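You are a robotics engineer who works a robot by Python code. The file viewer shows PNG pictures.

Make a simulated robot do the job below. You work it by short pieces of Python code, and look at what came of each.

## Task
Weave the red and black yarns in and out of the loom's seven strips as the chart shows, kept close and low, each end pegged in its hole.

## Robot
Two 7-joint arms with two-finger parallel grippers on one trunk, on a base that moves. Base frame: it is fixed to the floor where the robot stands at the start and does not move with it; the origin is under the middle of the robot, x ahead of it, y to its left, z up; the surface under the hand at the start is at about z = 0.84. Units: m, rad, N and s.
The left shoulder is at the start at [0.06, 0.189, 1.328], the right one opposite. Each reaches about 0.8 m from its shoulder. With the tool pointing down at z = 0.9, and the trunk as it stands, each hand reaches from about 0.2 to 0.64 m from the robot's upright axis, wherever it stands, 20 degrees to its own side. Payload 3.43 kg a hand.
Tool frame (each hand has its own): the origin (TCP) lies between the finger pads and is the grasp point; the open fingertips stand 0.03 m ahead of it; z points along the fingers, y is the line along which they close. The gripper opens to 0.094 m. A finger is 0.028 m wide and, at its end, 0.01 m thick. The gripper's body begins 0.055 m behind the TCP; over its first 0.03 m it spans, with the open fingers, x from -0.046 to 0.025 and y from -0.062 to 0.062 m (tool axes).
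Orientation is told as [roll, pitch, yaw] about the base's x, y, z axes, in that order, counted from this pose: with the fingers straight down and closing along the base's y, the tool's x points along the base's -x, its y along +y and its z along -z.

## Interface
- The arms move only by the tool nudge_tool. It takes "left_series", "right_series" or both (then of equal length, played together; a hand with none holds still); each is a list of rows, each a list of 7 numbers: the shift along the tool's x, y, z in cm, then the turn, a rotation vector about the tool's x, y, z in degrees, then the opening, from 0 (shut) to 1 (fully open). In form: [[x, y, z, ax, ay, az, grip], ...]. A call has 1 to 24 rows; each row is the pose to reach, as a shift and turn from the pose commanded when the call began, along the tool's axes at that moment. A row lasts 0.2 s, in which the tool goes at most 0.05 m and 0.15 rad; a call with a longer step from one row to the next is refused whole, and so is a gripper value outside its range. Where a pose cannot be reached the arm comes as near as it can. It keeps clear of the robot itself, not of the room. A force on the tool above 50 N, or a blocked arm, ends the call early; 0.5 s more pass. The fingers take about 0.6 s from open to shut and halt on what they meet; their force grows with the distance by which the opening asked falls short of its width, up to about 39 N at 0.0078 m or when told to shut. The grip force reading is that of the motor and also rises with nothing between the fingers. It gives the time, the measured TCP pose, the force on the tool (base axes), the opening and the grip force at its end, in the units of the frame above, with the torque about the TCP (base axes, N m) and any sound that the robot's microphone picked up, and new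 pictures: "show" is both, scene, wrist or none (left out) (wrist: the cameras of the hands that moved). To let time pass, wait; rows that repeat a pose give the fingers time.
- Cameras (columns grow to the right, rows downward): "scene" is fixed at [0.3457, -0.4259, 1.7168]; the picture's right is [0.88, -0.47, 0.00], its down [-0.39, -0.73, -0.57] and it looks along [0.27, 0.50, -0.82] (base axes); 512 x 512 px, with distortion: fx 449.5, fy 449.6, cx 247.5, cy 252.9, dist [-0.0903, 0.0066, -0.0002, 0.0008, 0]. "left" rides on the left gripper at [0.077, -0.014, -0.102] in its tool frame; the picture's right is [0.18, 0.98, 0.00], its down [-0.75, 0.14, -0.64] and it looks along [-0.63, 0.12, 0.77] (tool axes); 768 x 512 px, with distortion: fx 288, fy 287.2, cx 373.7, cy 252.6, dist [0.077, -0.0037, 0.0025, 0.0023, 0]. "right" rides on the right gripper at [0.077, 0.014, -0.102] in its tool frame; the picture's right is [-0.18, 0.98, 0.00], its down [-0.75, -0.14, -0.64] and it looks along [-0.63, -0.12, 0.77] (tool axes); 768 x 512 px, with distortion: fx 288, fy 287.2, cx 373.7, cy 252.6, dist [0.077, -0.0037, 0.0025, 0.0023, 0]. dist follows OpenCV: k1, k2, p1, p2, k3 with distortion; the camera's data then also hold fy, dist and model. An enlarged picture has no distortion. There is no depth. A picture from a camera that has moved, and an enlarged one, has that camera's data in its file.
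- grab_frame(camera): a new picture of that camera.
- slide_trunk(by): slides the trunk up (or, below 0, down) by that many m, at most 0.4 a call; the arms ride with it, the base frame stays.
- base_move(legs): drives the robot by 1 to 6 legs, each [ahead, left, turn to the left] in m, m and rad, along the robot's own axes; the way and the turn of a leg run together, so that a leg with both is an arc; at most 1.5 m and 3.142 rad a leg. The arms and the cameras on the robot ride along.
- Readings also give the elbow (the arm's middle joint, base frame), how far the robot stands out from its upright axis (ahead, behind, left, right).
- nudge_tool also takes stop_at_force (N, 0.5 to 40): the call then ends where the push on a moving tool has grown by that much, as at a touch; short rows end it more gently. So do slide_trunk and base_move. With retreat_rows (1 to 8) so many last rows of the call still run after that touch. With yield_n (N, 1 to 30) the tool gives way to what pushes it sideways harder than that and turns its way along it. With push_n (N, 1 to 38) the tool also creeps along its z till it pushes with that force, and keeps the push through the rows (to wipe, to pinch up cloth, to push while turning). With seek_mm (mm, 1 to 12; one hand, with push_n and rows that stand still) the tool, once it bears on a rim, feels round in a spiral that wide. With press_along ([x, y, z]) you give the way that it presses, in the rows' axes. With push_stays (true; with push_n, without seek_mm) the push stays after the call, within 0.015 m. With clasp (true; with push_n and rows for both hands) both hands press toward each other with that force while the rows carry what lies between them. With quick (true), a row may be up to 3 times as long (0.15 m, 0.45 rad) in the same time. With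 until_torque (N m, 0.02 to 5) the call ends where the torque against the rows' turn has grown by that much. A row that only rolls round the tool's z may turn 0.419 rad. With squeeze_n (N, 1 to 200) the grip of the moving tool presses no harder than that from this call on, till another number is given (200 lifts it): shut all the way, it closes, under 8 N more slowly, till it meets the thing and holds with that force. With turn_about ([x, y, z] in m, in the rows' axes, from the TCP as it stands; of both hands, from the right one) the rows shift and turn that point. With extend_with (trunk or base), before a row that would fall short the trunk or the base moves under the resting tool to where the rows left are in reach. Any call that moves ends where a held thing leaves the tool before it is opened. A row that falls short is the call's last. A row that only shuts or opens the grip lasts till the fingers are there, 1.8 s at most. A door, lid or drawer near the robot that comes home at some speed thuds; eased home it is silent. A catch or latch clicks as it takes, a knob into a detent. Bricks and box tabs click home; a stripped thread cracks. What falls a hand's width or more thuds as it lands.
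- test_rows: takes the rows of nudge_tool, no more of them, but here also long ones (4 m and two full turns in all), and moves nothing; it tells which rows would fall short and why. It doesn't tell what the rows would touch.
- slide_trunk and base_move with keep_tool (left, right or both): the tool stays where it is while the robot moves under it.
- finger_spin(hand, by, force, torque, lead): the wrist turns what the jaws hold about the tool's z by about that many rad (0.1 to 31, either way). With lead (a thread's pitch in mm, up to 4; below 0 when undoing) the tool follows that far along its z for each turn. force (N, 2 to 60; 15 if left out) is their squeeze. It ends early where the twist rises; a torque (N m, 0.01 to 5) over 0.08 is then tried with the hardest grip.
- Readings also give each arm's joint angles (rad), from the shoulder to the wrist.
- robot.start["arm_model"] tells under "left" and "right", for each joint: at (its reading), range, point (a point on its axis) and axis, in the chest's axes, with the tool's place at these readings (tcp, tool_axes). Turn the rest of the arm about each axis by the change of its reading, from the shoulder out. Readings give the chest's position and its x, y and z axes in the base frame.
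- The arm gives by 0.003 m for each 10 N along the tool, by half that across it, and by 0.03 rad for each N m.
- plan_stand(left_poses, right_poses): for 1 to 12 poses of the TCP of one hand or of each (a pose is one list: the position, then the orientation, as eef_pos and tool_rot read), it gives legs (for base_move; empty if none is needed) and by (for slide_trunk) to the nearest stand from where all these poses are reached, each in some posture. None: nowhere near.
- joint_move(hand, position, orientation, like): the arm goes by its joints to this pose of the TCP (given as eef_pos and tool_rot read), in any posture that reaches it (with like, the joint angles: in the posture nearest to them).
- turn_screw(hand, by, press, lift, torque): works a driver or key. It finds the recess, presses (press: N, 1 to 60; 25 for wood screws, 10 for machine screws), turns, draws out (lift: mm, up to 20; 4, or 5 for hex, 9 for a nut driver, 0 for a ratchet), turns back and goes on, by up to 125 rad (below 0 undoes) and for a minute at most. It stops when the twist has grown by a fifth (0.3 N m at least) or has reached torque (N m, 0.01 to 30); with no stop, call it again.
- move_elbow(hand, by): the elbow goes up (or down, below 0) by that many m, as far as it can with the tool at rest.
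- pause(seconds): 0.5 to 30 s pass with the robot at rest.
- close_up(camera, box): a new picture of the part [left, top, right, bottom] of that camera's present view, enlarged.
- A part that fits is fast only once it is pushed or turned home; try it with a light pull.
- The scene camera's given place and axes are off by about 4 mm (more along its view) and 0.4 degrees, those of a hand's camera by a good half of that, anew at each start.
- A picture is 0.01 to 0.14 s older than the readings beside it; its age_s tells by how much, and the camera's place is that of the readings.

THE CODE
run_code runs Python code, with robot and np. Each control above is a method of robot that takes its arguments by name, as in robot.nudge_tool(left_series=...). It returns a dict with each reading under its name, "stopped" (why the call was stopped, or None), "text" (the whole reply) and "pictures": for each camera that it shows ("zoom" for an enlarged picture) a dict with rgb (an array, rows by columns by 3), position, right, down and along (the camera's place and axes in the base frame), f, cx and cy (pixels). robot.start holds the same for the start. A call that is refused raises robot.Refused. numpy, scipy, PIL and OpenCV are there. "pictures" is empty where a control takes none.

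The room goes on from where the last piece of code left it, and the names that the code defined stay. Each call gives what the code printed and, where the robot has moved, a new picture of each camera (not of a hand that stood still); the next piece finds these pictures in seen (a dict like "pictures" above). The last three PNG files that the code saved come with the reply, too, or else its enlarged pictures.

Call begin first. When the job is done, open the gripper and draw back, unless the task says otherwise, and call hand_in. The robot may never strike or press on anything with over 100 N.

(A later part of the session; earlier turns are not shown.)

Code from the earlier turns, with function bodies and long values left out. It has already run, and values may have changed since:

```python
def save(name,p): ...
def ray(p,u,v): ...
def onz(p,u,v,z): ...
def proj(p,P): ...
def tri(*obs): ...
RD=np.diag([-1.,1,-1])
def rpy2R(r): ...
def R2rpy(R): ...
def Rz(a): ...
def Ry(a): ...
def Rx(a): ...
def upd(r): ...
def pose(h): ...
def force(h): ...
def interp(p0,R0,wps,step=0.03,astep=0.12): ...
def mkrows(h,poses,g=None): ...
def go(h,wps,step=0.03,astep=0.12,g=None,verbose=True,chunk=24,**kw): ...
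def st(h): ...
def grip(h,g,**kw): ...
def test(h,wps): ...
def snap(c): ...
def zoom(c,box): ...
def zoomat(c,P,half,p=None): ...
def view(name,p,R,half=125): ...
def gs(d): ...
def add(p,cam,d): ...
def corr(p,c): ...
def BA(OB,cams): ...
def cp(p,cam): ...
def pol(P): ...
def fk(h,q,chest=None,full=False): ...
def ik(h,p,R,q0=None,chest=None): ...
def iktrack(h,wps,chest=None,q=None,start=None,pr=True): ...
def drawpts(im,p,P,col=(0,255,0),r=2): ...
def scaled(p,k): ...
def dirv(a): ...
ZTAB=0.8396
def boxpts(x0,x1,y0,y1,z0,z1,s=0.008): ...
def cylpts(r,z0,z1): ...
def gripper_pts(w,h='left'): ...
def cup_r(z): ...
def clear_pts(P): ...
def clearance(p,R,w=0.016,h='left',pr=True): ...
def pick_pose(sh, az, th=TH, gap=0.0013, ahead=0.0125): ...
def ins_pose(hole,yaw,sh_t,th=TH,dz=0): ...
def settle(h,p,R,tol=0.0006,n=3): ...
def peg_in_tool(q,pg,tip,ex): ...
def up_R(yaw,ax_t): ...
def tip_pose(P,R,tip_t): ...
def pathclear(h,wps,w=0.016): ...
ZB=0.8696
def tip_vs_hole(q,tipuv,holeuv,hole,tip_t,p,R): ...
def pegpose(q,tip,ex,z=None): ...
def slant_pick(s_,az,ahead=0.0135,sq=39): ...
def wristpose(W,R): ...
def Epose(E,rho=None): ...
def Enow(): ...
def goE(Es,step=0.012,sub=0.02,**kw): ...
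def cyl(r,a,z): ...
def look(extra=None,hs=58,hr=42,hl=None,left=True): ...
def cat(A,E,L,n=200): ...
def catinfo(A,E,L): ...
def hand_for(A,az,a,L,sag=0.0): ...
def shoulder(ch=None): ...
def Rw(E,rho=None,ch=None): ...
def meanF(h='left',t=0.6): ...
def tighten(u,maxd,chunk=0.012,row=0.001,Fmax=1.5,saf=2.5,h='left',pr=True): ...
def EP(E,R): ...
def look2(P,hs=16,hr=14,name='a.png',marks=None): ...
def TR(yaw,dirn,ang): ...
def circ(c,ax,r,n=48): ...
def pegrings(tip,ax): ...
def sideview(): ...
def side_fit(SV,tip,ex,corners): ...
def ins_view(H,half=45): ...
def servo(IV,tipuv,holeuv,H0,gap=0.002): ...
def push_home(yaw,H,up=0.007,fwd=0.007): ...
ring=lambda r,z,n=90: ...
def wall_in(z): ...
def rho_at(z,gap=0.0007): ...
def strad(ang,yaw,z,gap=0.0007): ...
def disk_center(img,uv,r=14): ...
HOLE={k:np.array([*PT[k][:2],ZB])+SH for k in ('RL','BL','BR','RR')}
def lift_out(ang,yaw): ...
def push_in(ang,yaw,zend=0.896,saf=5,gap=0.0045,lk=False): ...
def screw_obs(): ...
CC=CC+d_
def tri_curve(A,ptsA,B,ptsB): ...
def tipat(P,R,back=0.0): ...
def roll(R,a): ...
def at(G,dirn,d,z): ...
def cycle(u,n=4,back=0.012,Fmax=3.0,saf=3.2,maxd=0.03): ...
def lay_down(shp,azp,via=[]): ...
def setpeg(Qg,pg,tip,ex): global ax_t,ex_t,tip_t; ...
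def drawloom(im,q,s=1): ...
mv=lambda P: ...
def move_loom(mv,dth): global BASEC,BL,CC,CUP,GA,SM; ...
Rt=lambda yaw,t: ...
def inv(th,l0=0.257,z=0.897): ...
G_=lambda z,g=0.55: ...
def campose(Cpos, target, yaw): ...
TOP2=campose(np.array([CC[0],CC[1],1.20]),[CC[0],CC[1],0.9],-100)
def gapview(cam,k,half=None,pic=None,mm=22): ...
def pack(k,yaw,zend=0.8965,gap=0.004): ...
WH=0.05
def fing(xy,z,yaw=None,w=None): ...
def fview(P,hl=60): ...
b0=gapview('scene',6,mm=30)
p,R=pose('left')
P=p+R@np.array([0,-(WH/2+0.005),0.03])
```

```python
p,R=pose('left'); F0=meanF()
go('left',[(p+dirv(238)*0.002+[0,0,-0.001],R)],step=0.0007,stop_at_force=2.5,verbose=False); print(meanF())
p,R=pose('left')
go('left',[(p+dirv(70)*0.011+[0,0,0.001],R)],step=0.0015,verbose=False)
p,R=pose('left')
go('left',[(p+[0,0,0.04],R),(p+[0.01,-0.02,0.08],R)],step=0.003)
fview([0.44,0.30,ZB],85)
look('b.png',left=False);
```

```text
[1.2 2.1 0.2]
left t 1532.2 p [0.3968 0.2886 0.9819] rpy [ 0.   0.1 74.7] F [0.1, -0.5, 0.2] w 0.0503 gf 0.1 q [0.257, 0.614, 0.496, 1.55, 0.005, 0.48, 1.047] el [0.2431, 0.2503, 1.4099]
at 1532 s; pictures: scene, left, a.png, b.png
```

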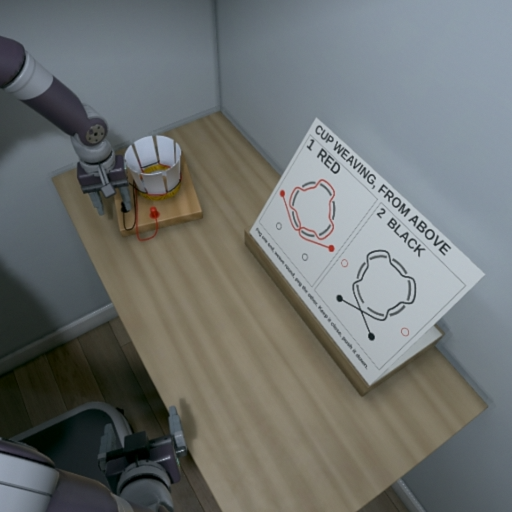

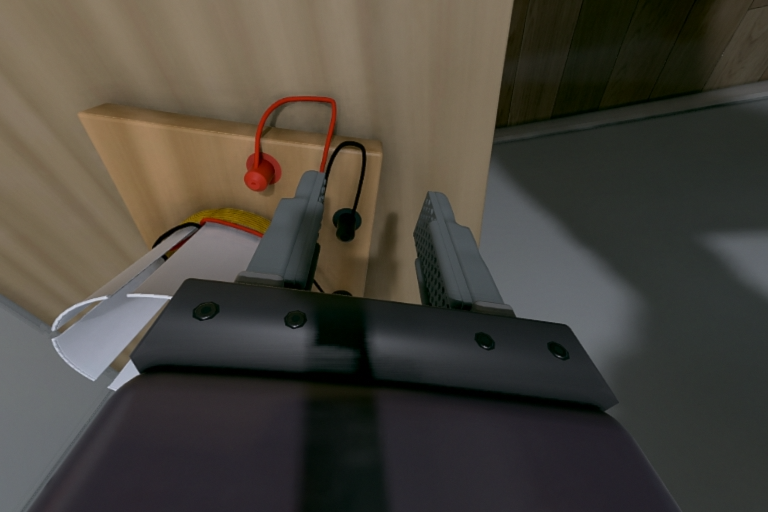

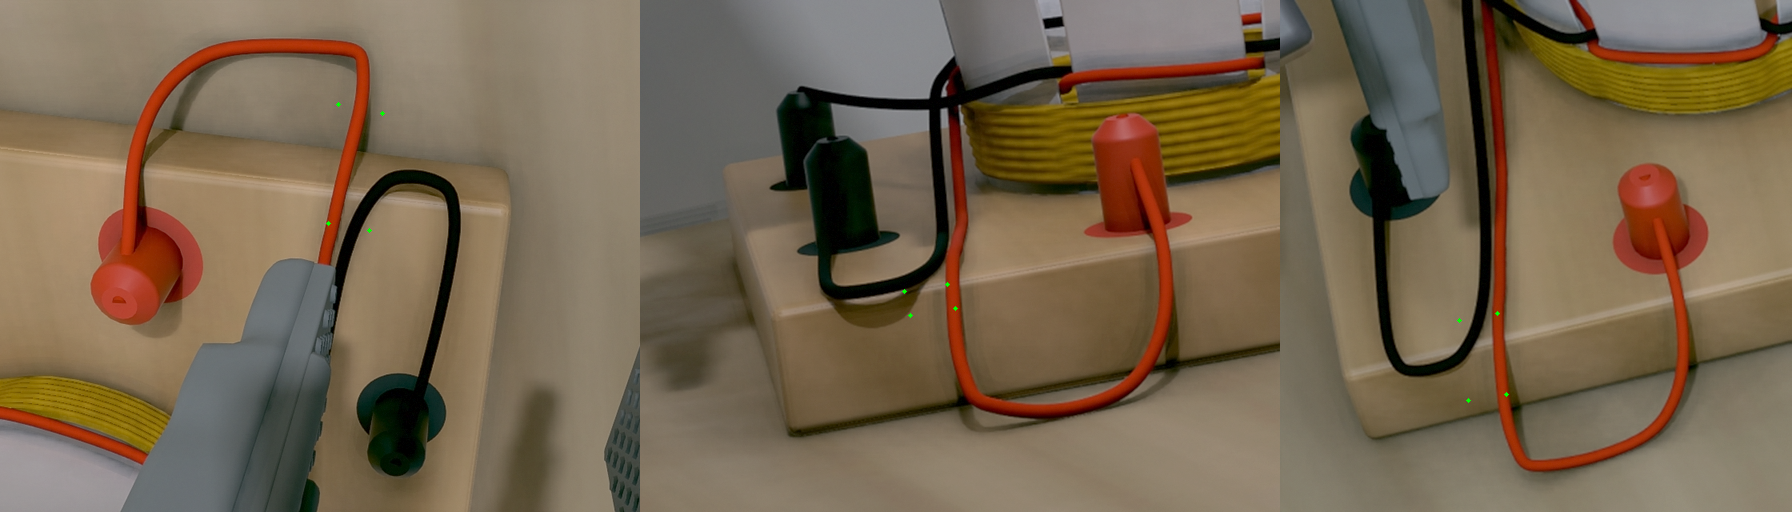

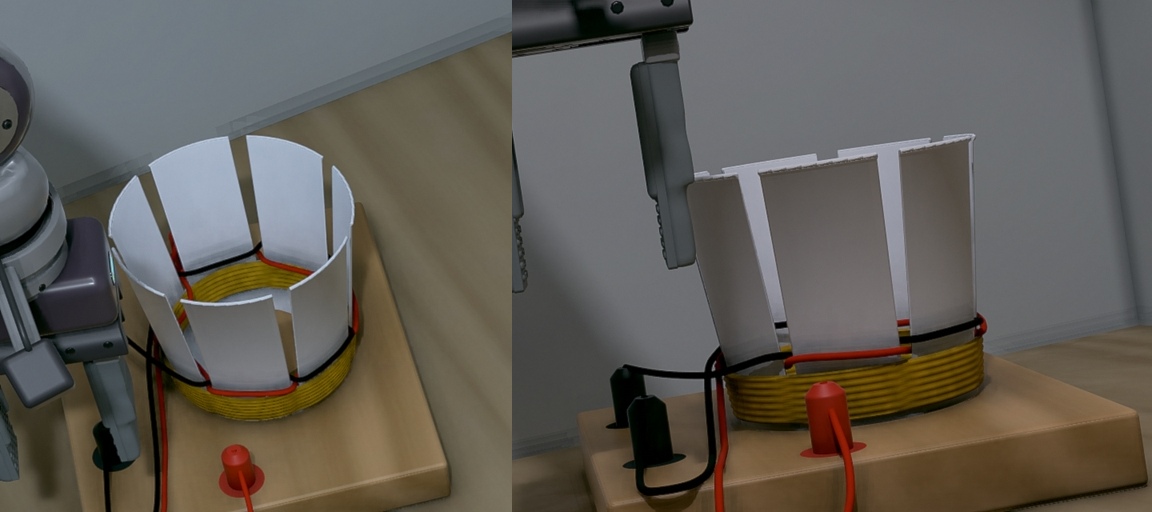

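```python
def shut(xy,z,yaw=79): R=Rz(yaw)@RD; return np.r_[xy,z+0.03],R
w=[shut([0.452,0.262],0.94),shut([0.452,0.262],0.895)]
pathclear('left',w+[shut([0.452,0.262],0.843),shut([0.478,0.245],0.843),shut([0.478,0.225],0.843)],0.0)
go('left',w,step=0.01,g=0.0,squeeze_n=10)
def fview2(P,zz,hl=70):
    p,R=pose('left')
    C0=[np.r_[(p+R@np.array([x,y,0.03]))[:2],zz] for x in (-0.014,0.014) for y in (-0.01,0.01)]
    out=[];qs={}
    for cam,h in (('left',hl),('right',30),('scene',30)):
        z=cp(zoomat(cam,P,h),cam); qs[cam]=z; im=np.ascontiguousarray(G_(z,0.75)); drawpts(im,z,C0,(0,255,0),r=2)
        if cam=='right': im=im[::-1,::-1]
        out.append(im[:,64:704] if cam!='scene' else im)
    save('a.png',np.hstack(out)); return qs
qs=fview2([0.455,0.268,0.85],0.846)
```

```text
{'cup': 24, 'wall': 272, 'back': 280, 'base': 5, 'table': 3}
left t 1535.1 p [0.4522 0.2624 0.9259] rpy [ 0.1 -0.1 79.3] F [-0.5, -0.2, 0.3] w 0.0097 gf 0.3 q [0.168, 0.89, 0.433, 1.286, -0.002, 0.532, 1.223] el [0.2867, 0.2323, 1.3472]
at 1535 s; pictures: scene, left, a.png
```

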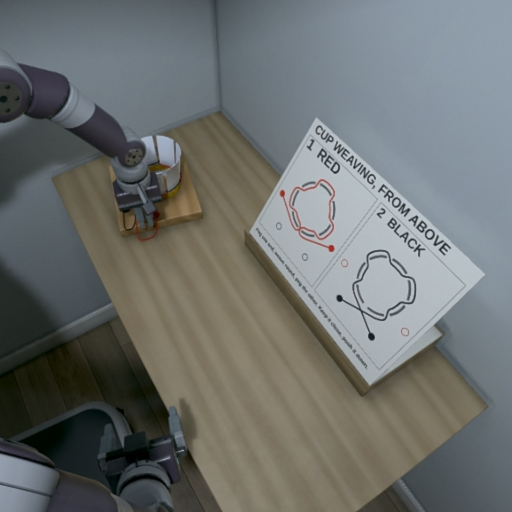

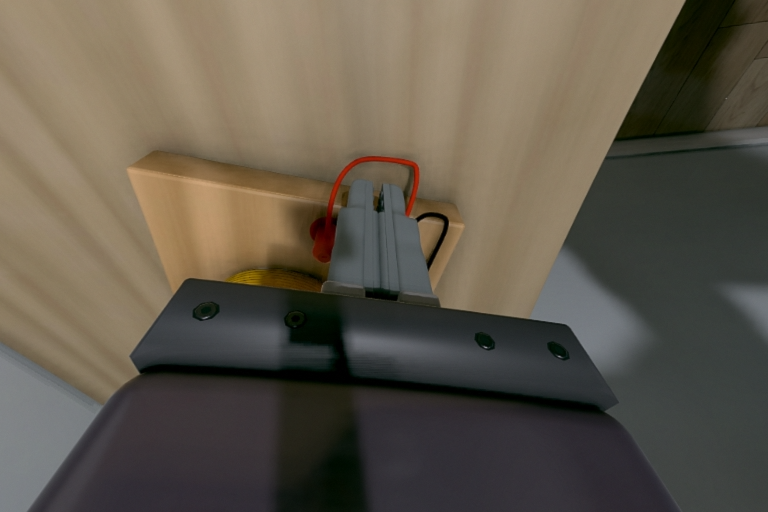

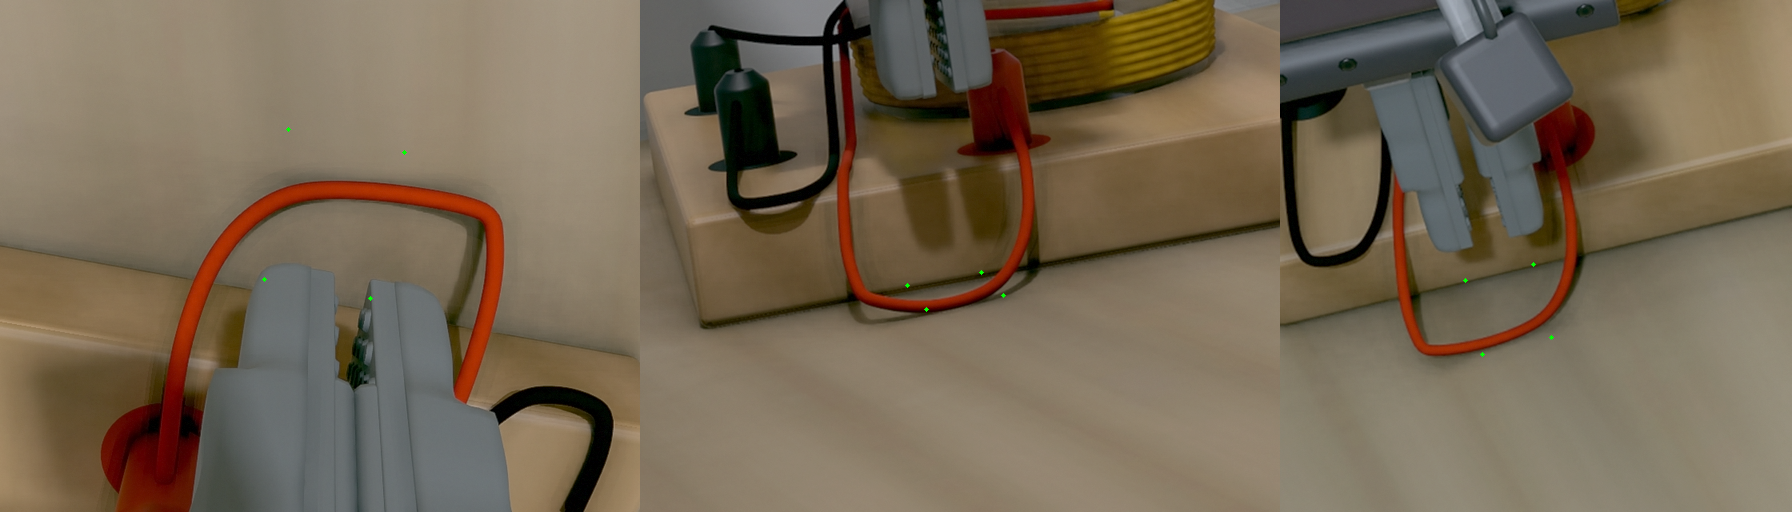

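```python
qL,qS=qs['left'],qs['scene']
print('corner',tri((qL,495+64,214),(qS,1428-1280,349)))
for nm,u,v,z in (('apex',340,190,0.842),('apex',420,195,0.844),('left leg',487,320,0.86),('right',200,285,0.852),('right',255,212,0.844),('edge',100,262,ZTAB),('edge',560,345,ZTAB)): print(nm,onz(qL,u+64,v,z).round(4))
WH=0.06
def fingP(xy,z,yaw=-11,w=0.06): R=Rz(yaw)@RD; return np.r_[xy,z]-R@np.array([0,(w/2+0.005),0.03]),R
p,R=pose('left')
w=[(p+[0,-0.02,0.02],R),fingP([0.45,0.2665],0.915),fingP([0.45,0.2665],0.88)]
iktrack('left',w+[fingP([0.482,0.235],0.843)]); pathclear('left',w+[fingP([0.45,0.2665],0.843),fingP([0.46,0.252],0.843),fingP([0.482,0.243],0.843)],0.06)
```

```text
corner (array([0.4249, 0.2594, 0.848 ]), array([0.0019, 0.0019]))
apex [0.4506 0.259  0.842 ]
apex [0.4364 0.259  0.844 ]
left leg [0.4247 0.275  0.86  ]
right [0.4757 0.2725 0.852 ]
right [0.4658 0.2622 0.844 ]
edge [0.496  0.2741 0.8396]
edge [0.4063 0.2918 0.8396]
[0.452 0.242 0.946] q [ 0.13  0.84  0.43  1.32 -0.    0.56  1.26] err 0.0000 0.000 wrist [0.453 0.242 1.151]
[0.443 0.232 0.945] q [ 0.11  0.81  0.45  1.36  0.    0.52 -0.3 ] err 0.0000 0.000 wrist [0.443 0.232 1.15 ]
[0.443 0.232 0.91 ] q [ 0.11  0.9   0.46  1.3   0.    0.48 -0.3 ] err 0.0000 0.000 wrist [0.443 0.232 1.115]
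[0.475 0.201 0.873] q [ 0.03  1.1   0.39  1.11  0.    0.54 -0.22] err 0.0000 0.000 wrist [0.475 0.201 1.078]
{'cup': 36, 'wall': 307, 'back': 293, 'base': 4, 'table': 3}
at 1535 s; pictures: none, as the robot has not moved
```

```python
p,R=pose('left')
go('left',[(p+[0,-0.02,0.025],R)],step=0.01,verbose=False)
go('left',[fingP([0.446,0.2705],0.92),fingP([0.446,0.2705],0.88)],step=0.01,g=0.06/0.094)
r=go('left',[fingP([0.446,0.2705],0.8425)],step=0.003,stop_at_force=3.5)
def v3(P,hl=75,hr=32,hs=32):
    out=[]
    for cam,h in (('left',hl),('right',hr),('scene',hs)):
        im=G_(zoomat(cam,P,h),0.75)
        if cam=='right': im=im[::-1,::-1]
        out.append(im[:,64:704] if cam!='scene' else im)
    save('a.png',np.hstack(out))
v3([0.455,0.285,0.86]); print(meanF())
```

```text
left t 1540.7 p [0.4374 0.236  0.9096] rpy [  0.    0.2 -11.1] F [0.6, -0.5, -0.1] w 0.0602 gf 0.0 q [0.113, 0.88, 0.48, 1.319, -0.002, 0.464, -0.3] el [0.284, 0.2198, 1.3408]
left t 1543.6 p [0.4423 0.2361 0.8723] rpy [  0.   -0.2 -11.1] F [0.1, -0.1, 0.2] w 0.0602 gf 0.0 q [0.115, 0.991, 0.48, 1.239, 0.01, 0.426, -0.312] el [0.2962, 0.221, 1.3136]
[ 0.  -0.6 -0.1]
at 1544 s; pictures: scene, left, a.png
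```

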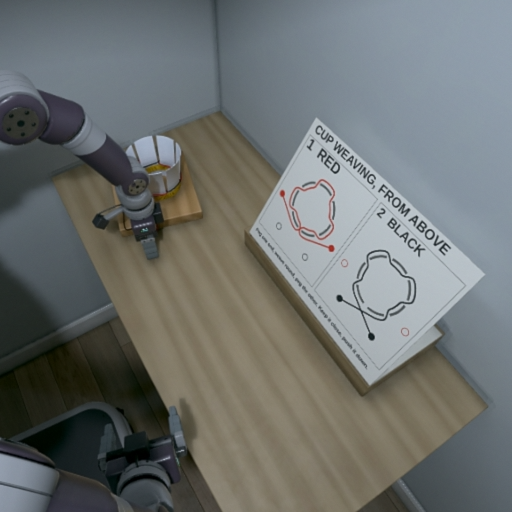

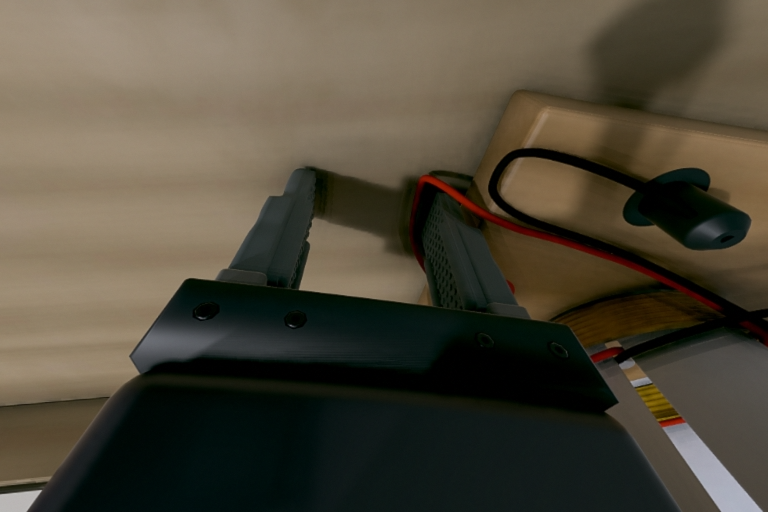

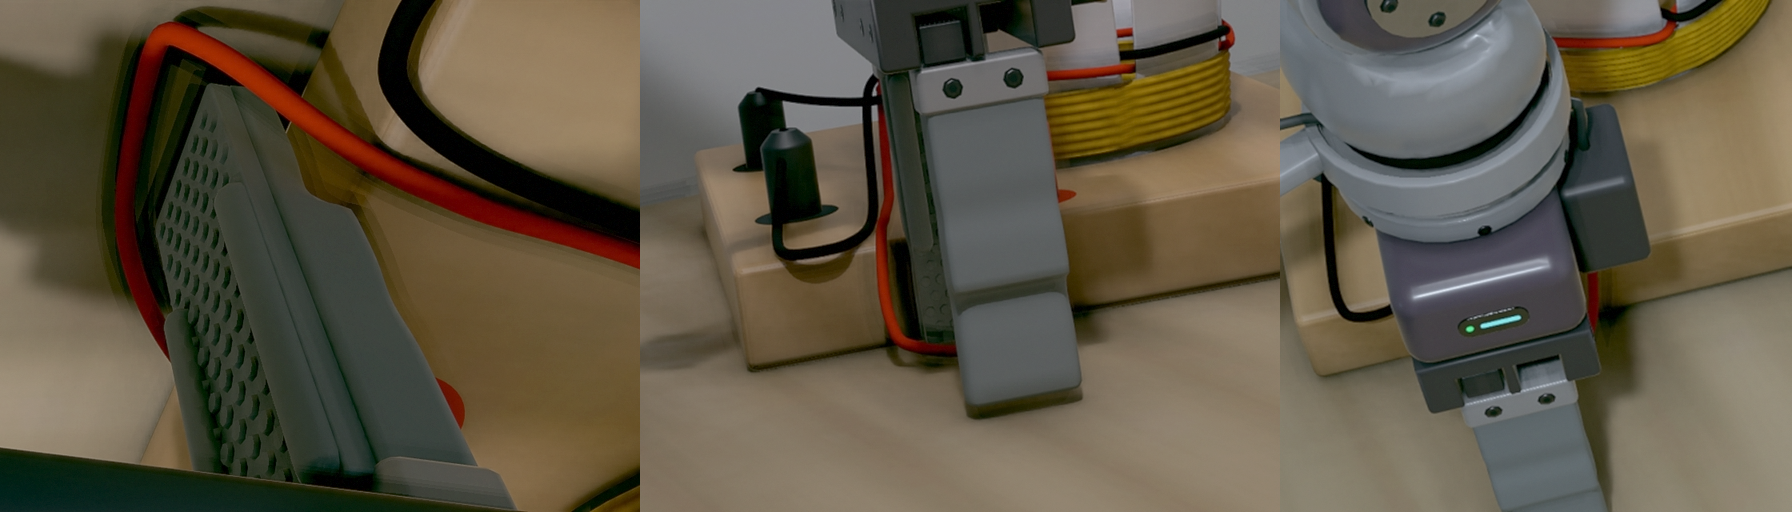

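```python
r=go('left',[fingP([0.447,0.2695],0.8412)],step=0.001,stop_at_force=3.5,verbose=False); print(pose('left')[0][2]-0.03)
d,T=tighten(dirv(-28),0.036,chunk=0.012,Fmax=1.8,saf=3.0)
p,R=pose('left'); print(p+R@np.array([0,0.035,0.03]),meanF())
v3([0.465,0.30,0.87],hl=100)
```

```text
0.8417
d 11.6 T -0.79 [ 1.   0.2 -0.9] 
d 24.4 T -1.55 [ 1.6 -0.3 -0.8] 
d 35.9 T -1.91 [ 2.  -0.3 -0.1] 
[0.4775 0.2517 0.8427] [ 0.6 -0.1 -1. ]
at 1557 s; pictures: scene, left, a.png
```

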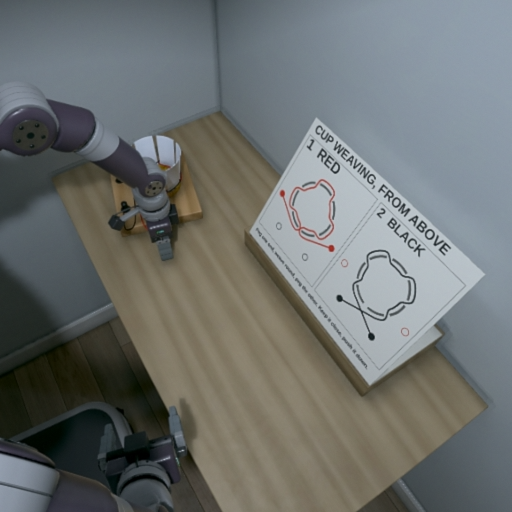

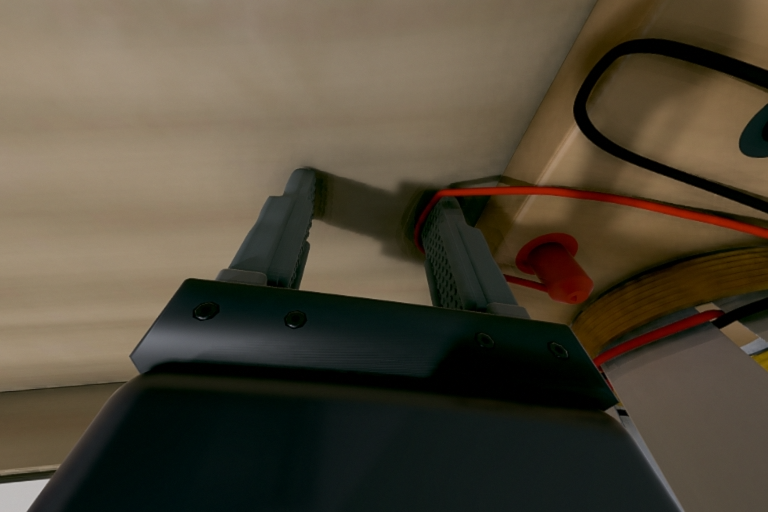

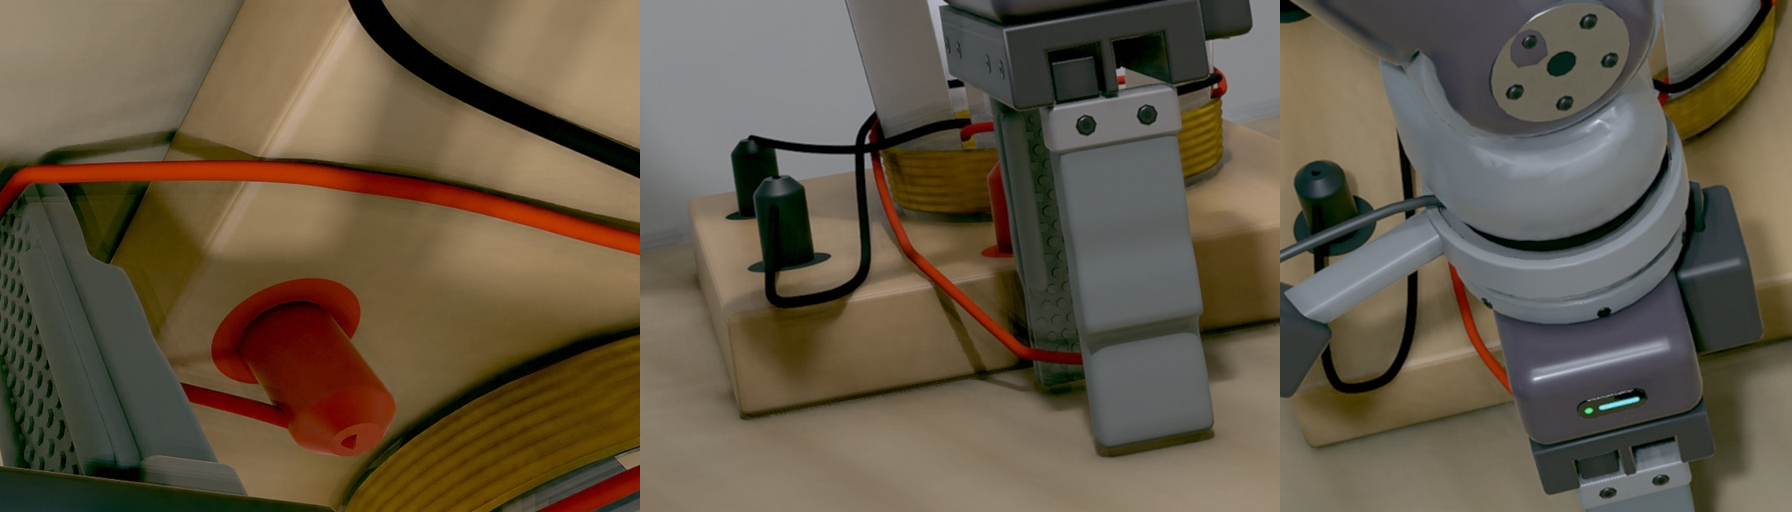

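```python
d,T=tighten(dirv(275)+[0,0,0.2],0.027,chunk=0.003,Fmax=2.3,saf=3.0)
p,R=pose('left'); print(p+R@np.array([0,0.035,0.03]),meanF())
v3([0.465,0.30,0.87],hl=110)
```

```text
d 2.5 T -0.44 [ 0.4 -0.5 -0.4] 
d 5.1 T -0.78 [ 0.2 -0.7  0.4] 
d 8.1 T -0.29 [ 0.  -0.2  0.5] 
d 11.5 T 0.52 [-0.2  0.7  0.9] 
d 14.2 T 0.71 [-0.1  0.9  0.9] 
d 16.4 T 2.39 [-0.3  2.7  1.4] 
[0.4802 0.236  0.8468] [-0.2  2.5  1.6]
at 1567 s; pictures: scene, left, a.png
```

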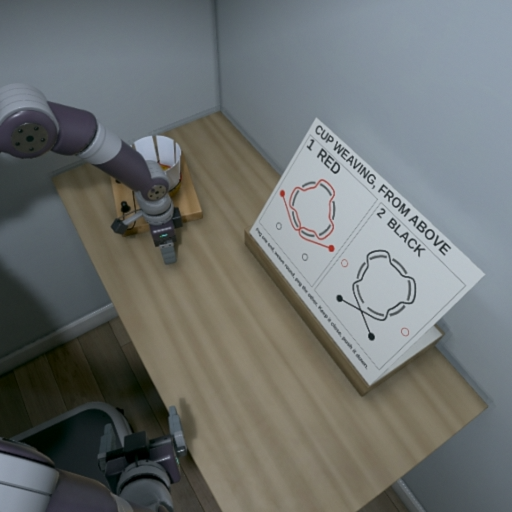

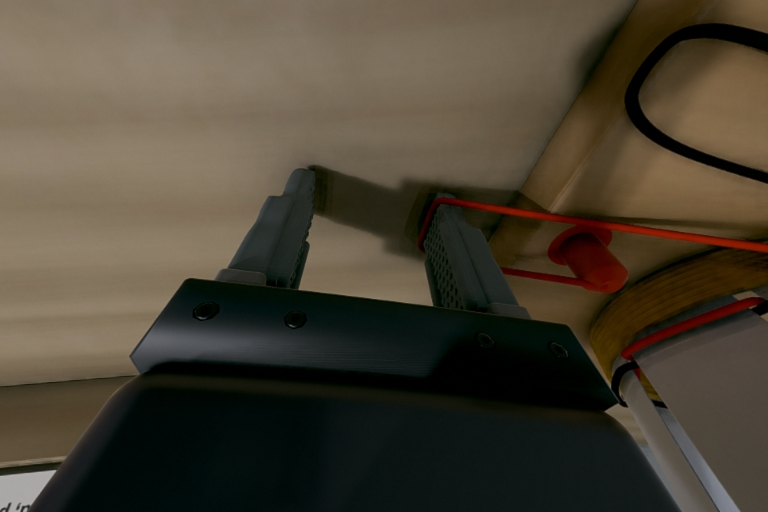

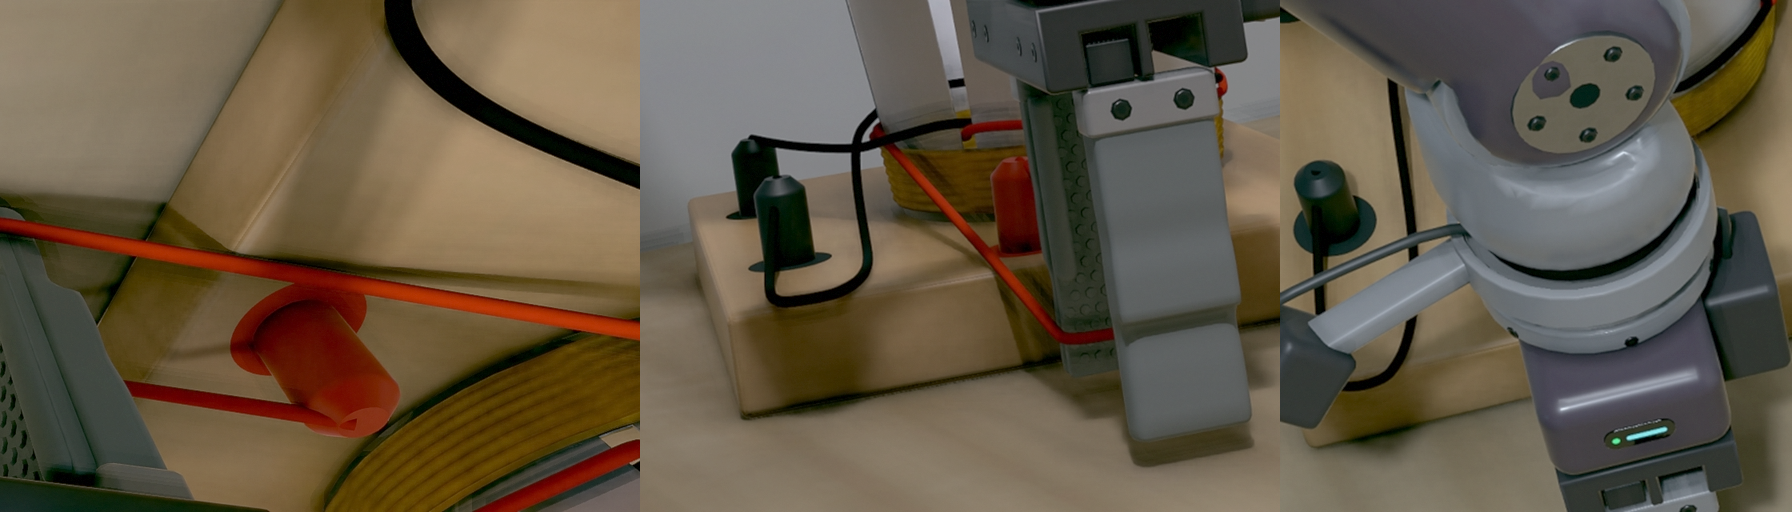

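```python
p,R=pose('left')
go('left',[(p+[0,0.016,0],R)],step=0.0015,verbose=False)
p,R=pose('left')
go('left',[(p+[0,0,0.045],R)],step=0.003,verbose=False)
p,R=pose('left')
go('left',[(p+[0,-0.02,0.10],R)],step=0.02,verbose=False)
r=upd(robot.slide_trunk(by=0.07))
V=[(np.array([0.44,0.30,1.10]),TR(-10,0,8)),(np.array([0.42,0.36,1.08]),TR(-10,0,15))]
iktrack('left',V); go('left',V,step=0.025,g=1.0)
f=snap('left'); F1=cp(zoomat('left',[0.475,0.36,0.885],105,f),'left')
save('a.png',G_(F1,0.8)[::-1,::-1])
look('b.png',left=False,hs=65,hr=45);
```

```text
[0.44 0.3  1.1 ] q [ 0.28  0.56  0.45  1.51  0.08  0.49 -0.51] err 0.0000 0.000 wrist [0.411 0.3   1.303]
[0.42 0.36 1.08] q [ 0.45  0.5   0.59  1.51  0.36  0.32 -0.95] err 0.0000 0.000 wrist [0.367 0.36  1.278]
left t 1578.4 p [0.4183 0.3579 1.0802] rpy [  2.6 -14.2 -10. ] F [-0.8, 0.6, 0.3] w 0.0939 gf 0.0 q [0.442, 0.503, 0.562, 1.546, 0.34, 0.316, -0.918] el [0.213, 0.2884, 1.4976]
at 1578 s; pictures: scene, right, left, a.png, b.png
```

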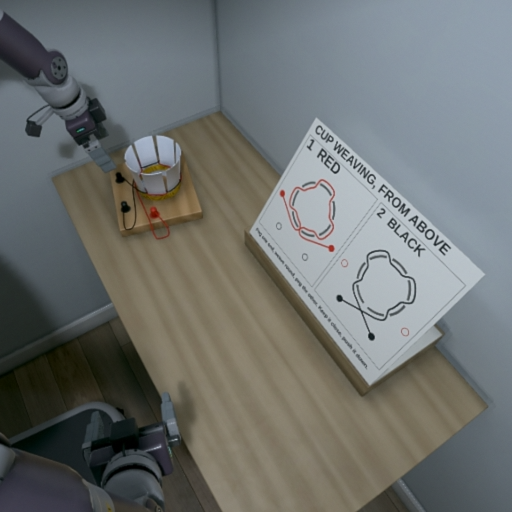

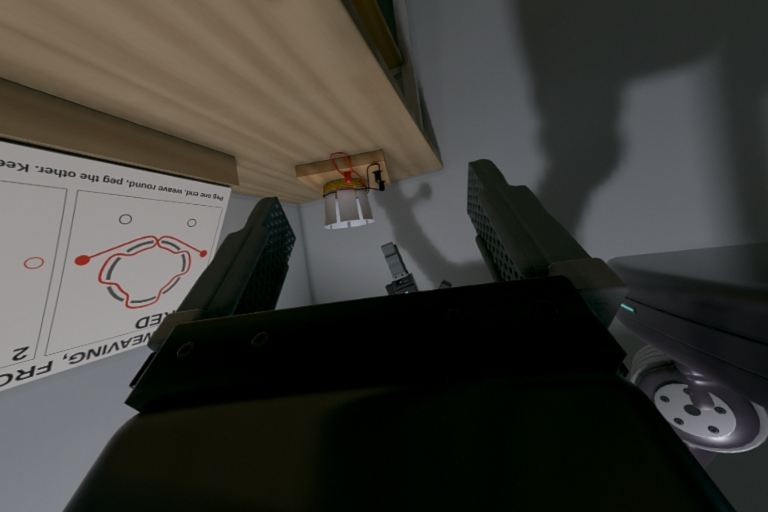

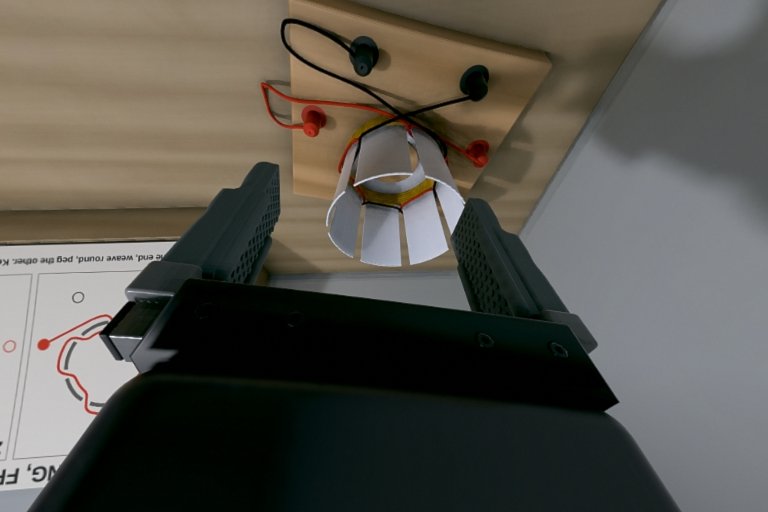

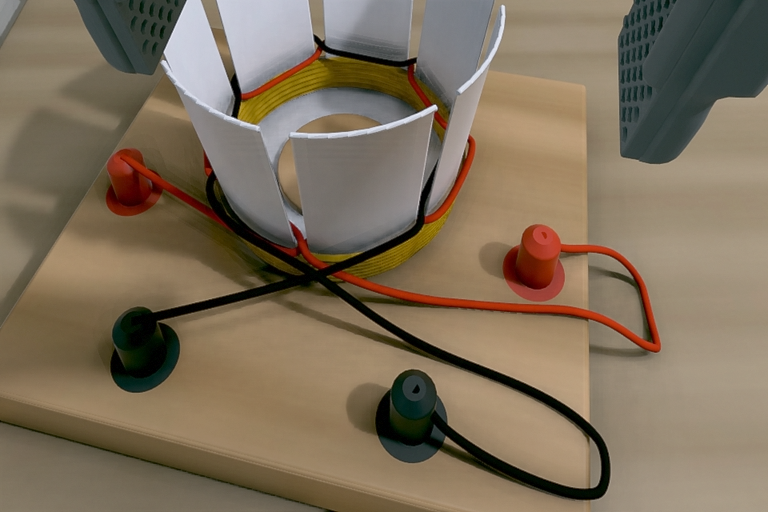

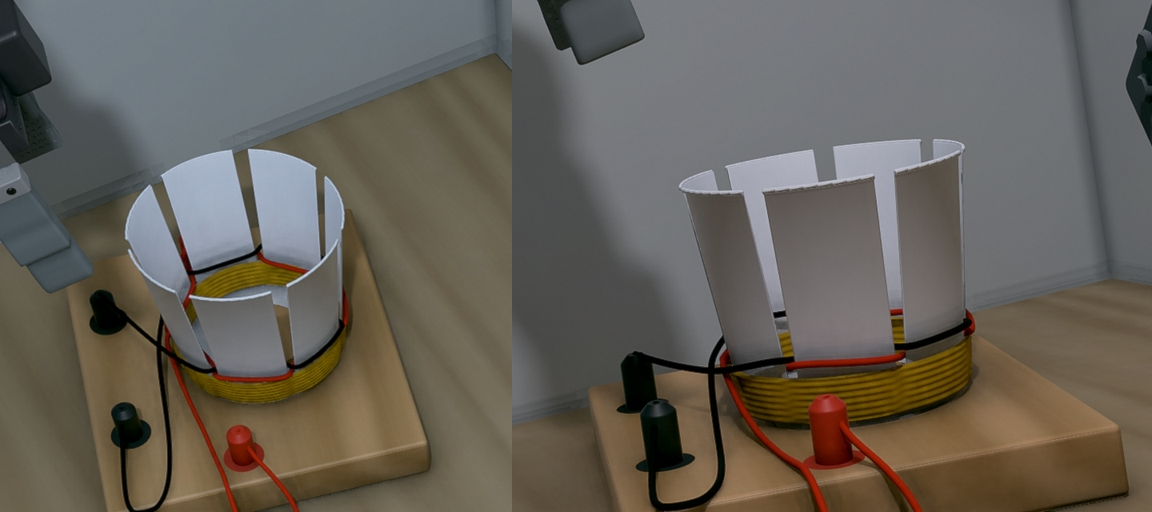

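```python
w=[(np.array([0.42,0.33,1.10]),TR(-70,0,5))]
go('left',w,step=0.025,verbose=False)
r=upd(robot.base_move(legs=[[0.13,0,0]])); print(r['robot x, y, heading'])
go('left',[(TOP2[0]+[0,0.012,0.01],TOP2[1])],step=0.025)
F2=cp(zoomat('left',[CC[0],CC[1],0.895],100),'left'); im=np.ascontiguousarray(G_(F2,0.8))
for r_,c in ((0.040,(0,255,0)),(0.045,(0,255,255)),(0.05,(255,0,255))): drawpts(im,F2,[cyl(r_,a,0.897) for a in range(0,360,8)],c,r=1)
save('a.png',im)
B1=(np.array([0.635,0.445,1.02]),TR(-148,0,0))
w=[(B1[0]+[-0.03,-0.03,0.05],B1[1]),B1]; iktrack('left',w); m=pathclear('left',w,0.094)
if min(m.values())>0.03:
    go('left',w,step=0.02)
    z=zoomat('left',cyl(0.04,35,0.895),75); save('b.png',G_(z,0.7))
```

```text
[0.0687, 0.0036, -0.006]
left t 1583.7 p [0.5272 0.3417 1.0963] rpy [  -2.6   12.6 -100.6] F [-0.1, 0.6, 0.4] w 0.0939 gf 0.0 q [0.271, 0.489, 0.55, 1.506, -0.408, 0.581, -1.672] el [0.3507, 0.2481, 1.5002]
[0.605 0.415 1.07 ] q [ 0.45  1.19 -0.2   1.3  -0.03  0.85 -2.98] err 0.0004 0.032 wrist [0.607 0.41  1.275]
[0.635 0.445 1.02 ] q [ 0.47  1.45 -0.22  0.95 -0.05  0.94 -2.98] err 0.0009 0.057 wrist [0.634 0.435 1.225]
{'cup': 47, 'wall': 98, 'back': 91, 'base': 120, 'table': 150}
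left t 1586.6 p [0.6318 0.4406 1.0231] rpy [  -1.    -0.1 -146.7] F [-0.2, -0.6, -0.1] w 0.0939 gf 0.0 q [0.466, 1.325, 0.021, 0.827, -0.023, 0.969, -3.011] el [0.4167, 0.3289, 1.3558]
at 1587 s; pictures: scene, right, left, a.png, b.png
```

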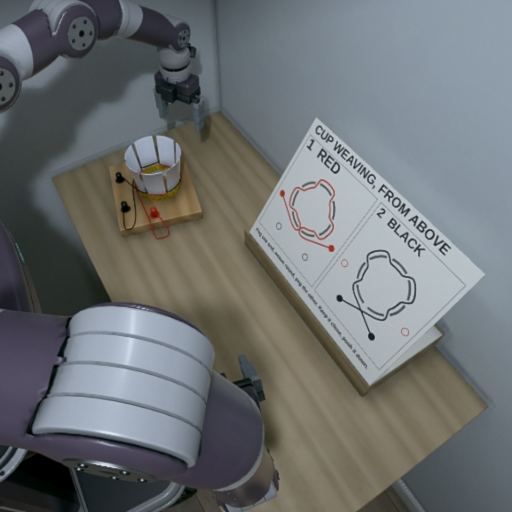

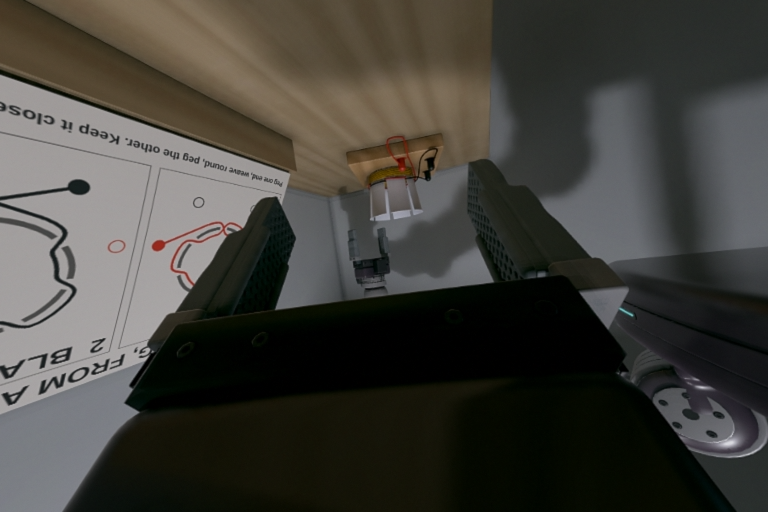

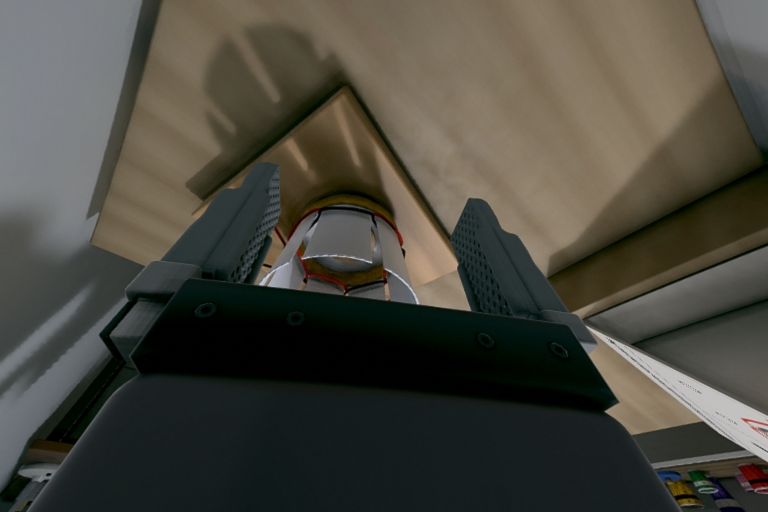

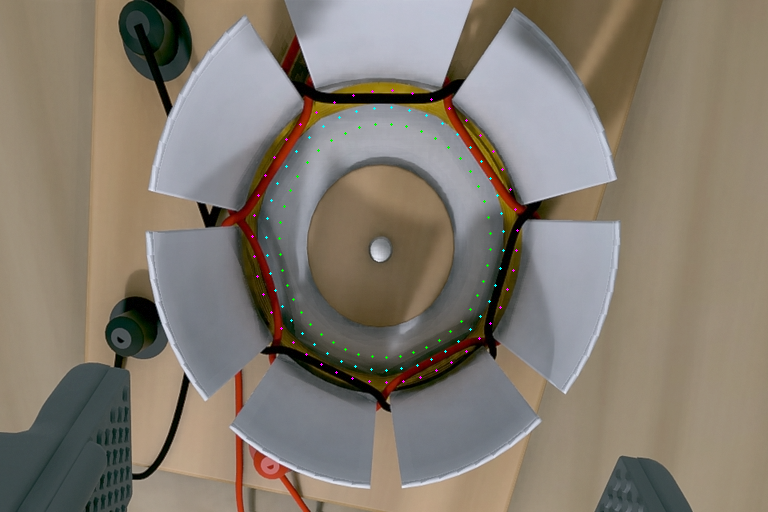

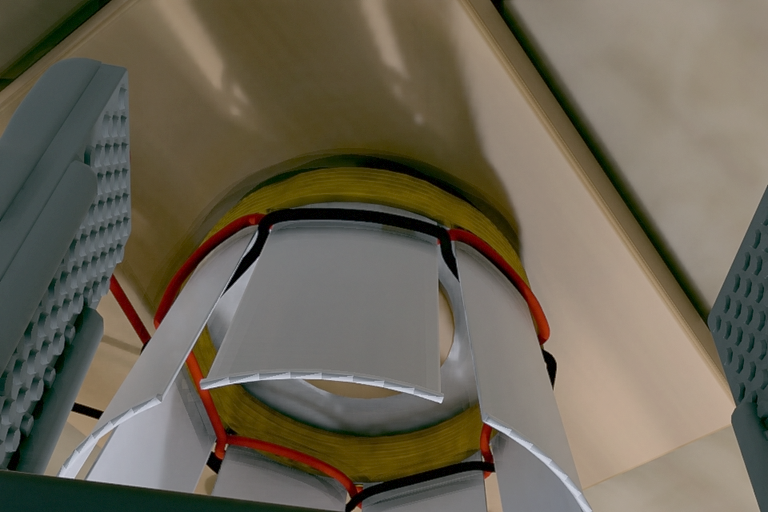

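```python
w=[(np.array([0.60,0.41,1.09]),TR(-120,0,0)),(np.array([0.53,0.36,1.11]),TR(-50,0,0))]
go('left',w,step=0.025,verbose=False)
r=upd(robot.base_move(legs=[[-0.13,0,0]])); print(r['robot x, y, heading'])
Rv=Rz(-12)@Ry(-44)@RD
w=[(np.array([0.37,0.39,1.06]),TR(-20,-10,25)),(np.array([0.345,0.41,0.99]),Rv),(np.array([0.335,0.41,0.945]),Rv)]
iktrack('left',w); m=pathclear('left',w,0.094)
if min(m.values())>0.02:
    go('left',w,step=0.02)
    f=snap('left'); ims=[]
    for k in ('RL','BL','BR','RR'):
        P=HOLE[k]+[0,0,0.012]; d=np.linalg.norm(f['position']-P)
        z=cp(zoomat('left',P,max(288*0.026/d,30),f),'left'); im=np.ascontiguousarray(G_(z,0.55))
        drawpts(im,z,[HOLE[k]+[0,0,0.026]],(0,255,0),r=3); drawpts(im,z,[HOLE[k]+0.008*dirv(a) for a in range(0,360,30)],(0,255,255),r=2)
        ims.append(im[::-1,::-1][:,160:608])
    save('a.png',np.hstack(ims))
```

```text
[-0.0562, -0.0008, -0.004]
[0.37 0.39 1.06] q [ 0.66  0.29  1.03  1.36  1.14  0.35 -2.07] err 0.0000 0.000 wrist [0.285 0.405 1.246]
[0.345 0.41  0.99 ] q [ 0.9   0.4   1.48  0.92  1.66  0.67 -2.64] err 0.0000 0.000 wrist [0.206 0.44  1.137]
[0.335 0.41  0.945] q [ 0.92  0.58  1.49  0.79  1.71  0.68 -2.73] err 0.0000 0.000 wrist [0.196 0.44  1.092]
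{'cup': 84, 'wall': 99, 'back': 369, 'base': 77, 'table': 74}
left t 1595.1 p [0.3371 0.4116 0.9436] rpy [  0.  -43.9 -11.9] F [0.0, -0.4, -1.0] w 0.0939 gf 0.1 q [0.92, 0.597, 1.421, 0.876, 1.752, 0.688, -2.787] el [0.1369, 0.3609, 1.3464]
at 1595 s; pictures: scene, right, left, a.png
```

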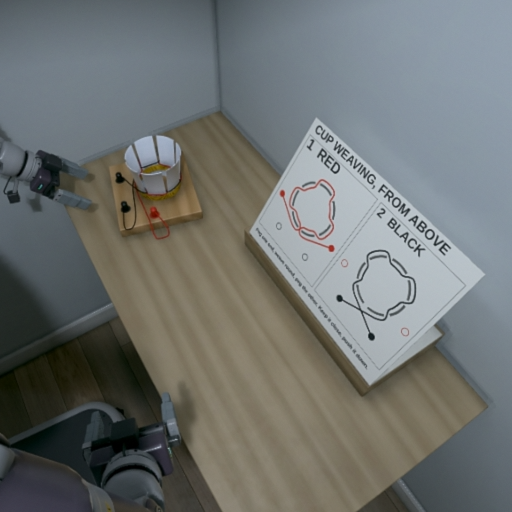

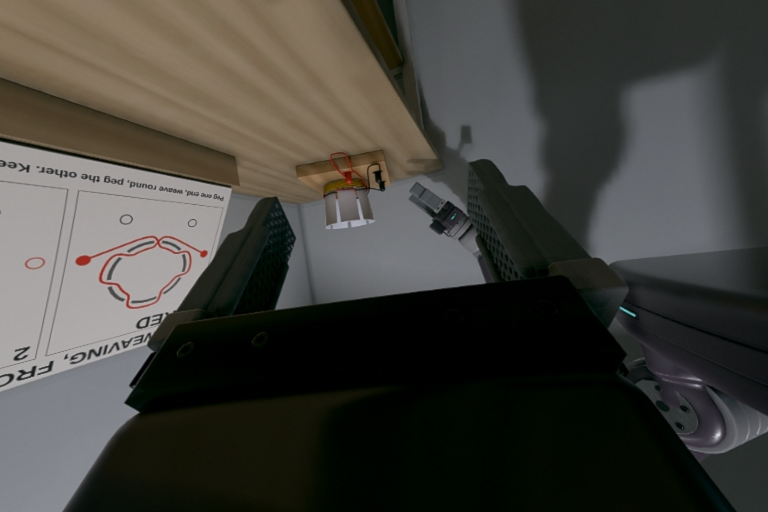

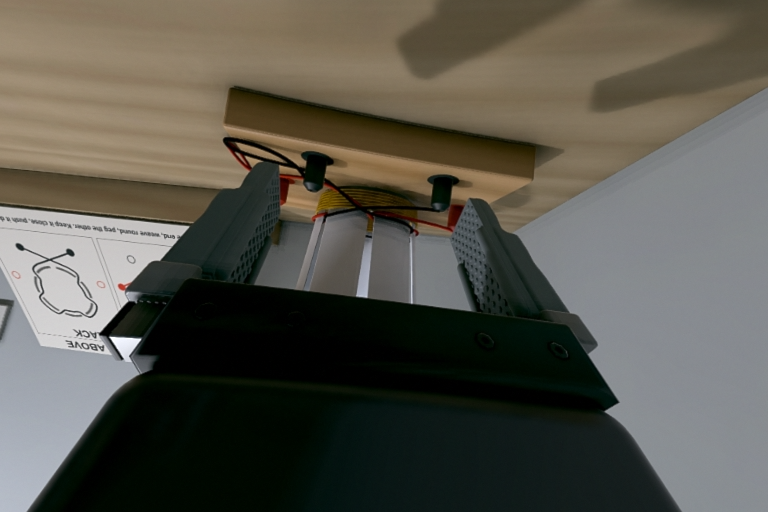

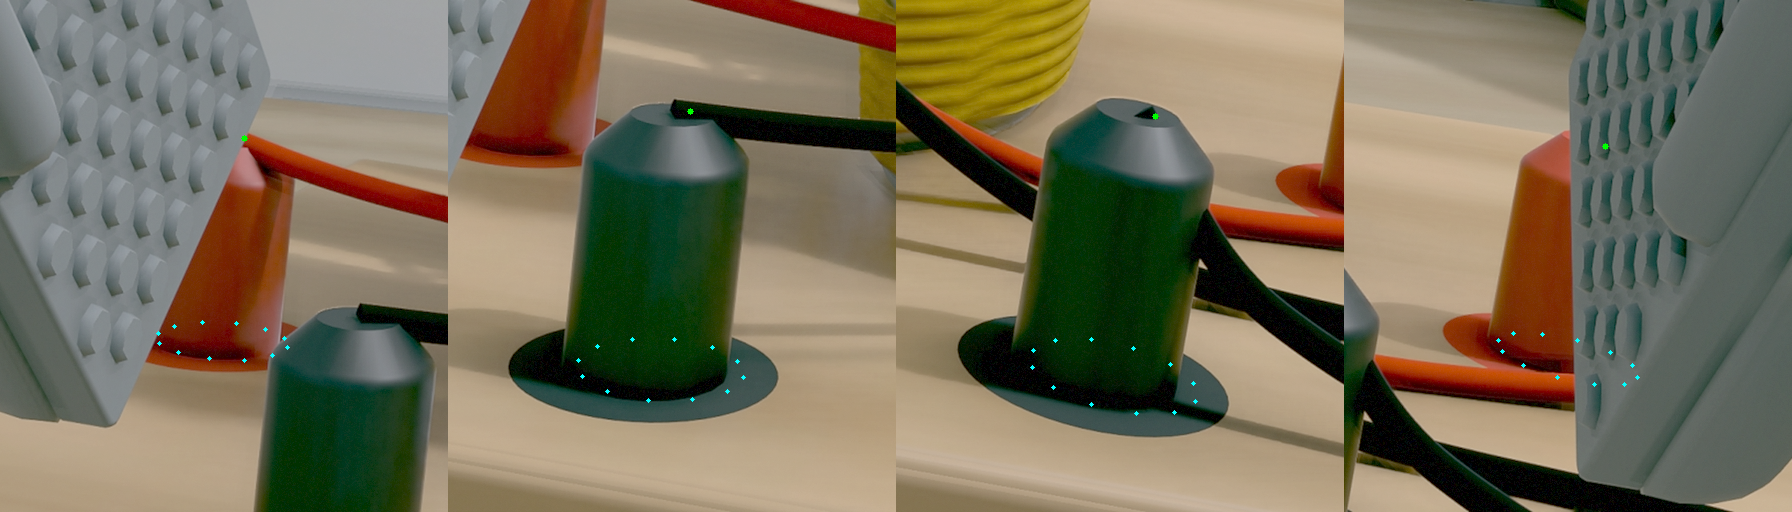

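```python
p,R=pose('left')
go('left',[(p+[-0.025,0.0,0.0],R)],step=0.02)
f=snap('left'); ims=[]
for k in ('RL','RR'):
    P=HOLE[k]+[0,0,0.012]; d=np.linalg.norm(f['position']-P)
    z=cp(zoomat('left',P,max(288*0.026/d,30),f),'left'); im=np.ascontiguousarray(G_(z,0.55))
    drawpts(im,z,[HOLE[k]+[0,0,0.026]],(0,255,0),r=3); drawpts(im,z,[HOLE[k]+0.008*dirv(a) for a in range(0,360,30)],(0,255,255),r=2)
    ims.append(im[::-1,::-1][:,160:608])
save('a.png',np.hstack(ims))
z=cp(zoomat('left',cyl(0.05,165,0.897),52,f),'left'); im=np.ascontiguousarray(G_(z,0.6))
for zz,c in ((0.892,(0,255,0)),(0.902,(0,255,255)),(0.912,(255,0,255))): drawpts(im,z,[cyl(cup_r(zz)+0.003,a,zz) for a in range(110,240,6)],c,r=1)
save('b.png',im[::-1,::-1])
```

```text
left t 1595.9 p [0.3124 0.4091 0.9458] rpy [  0.1 -43.8 -12.2] F [0.2, -0.2, -0.4] w 0.0939 gf 0.0 q [0.983, 0.545, 1.471, 0.911, 1.728, 0.707, -2.838] el [0.1236, 0.3639, 1.352]
at 1596 s; pictures: scene, left, a.png, b.png
```

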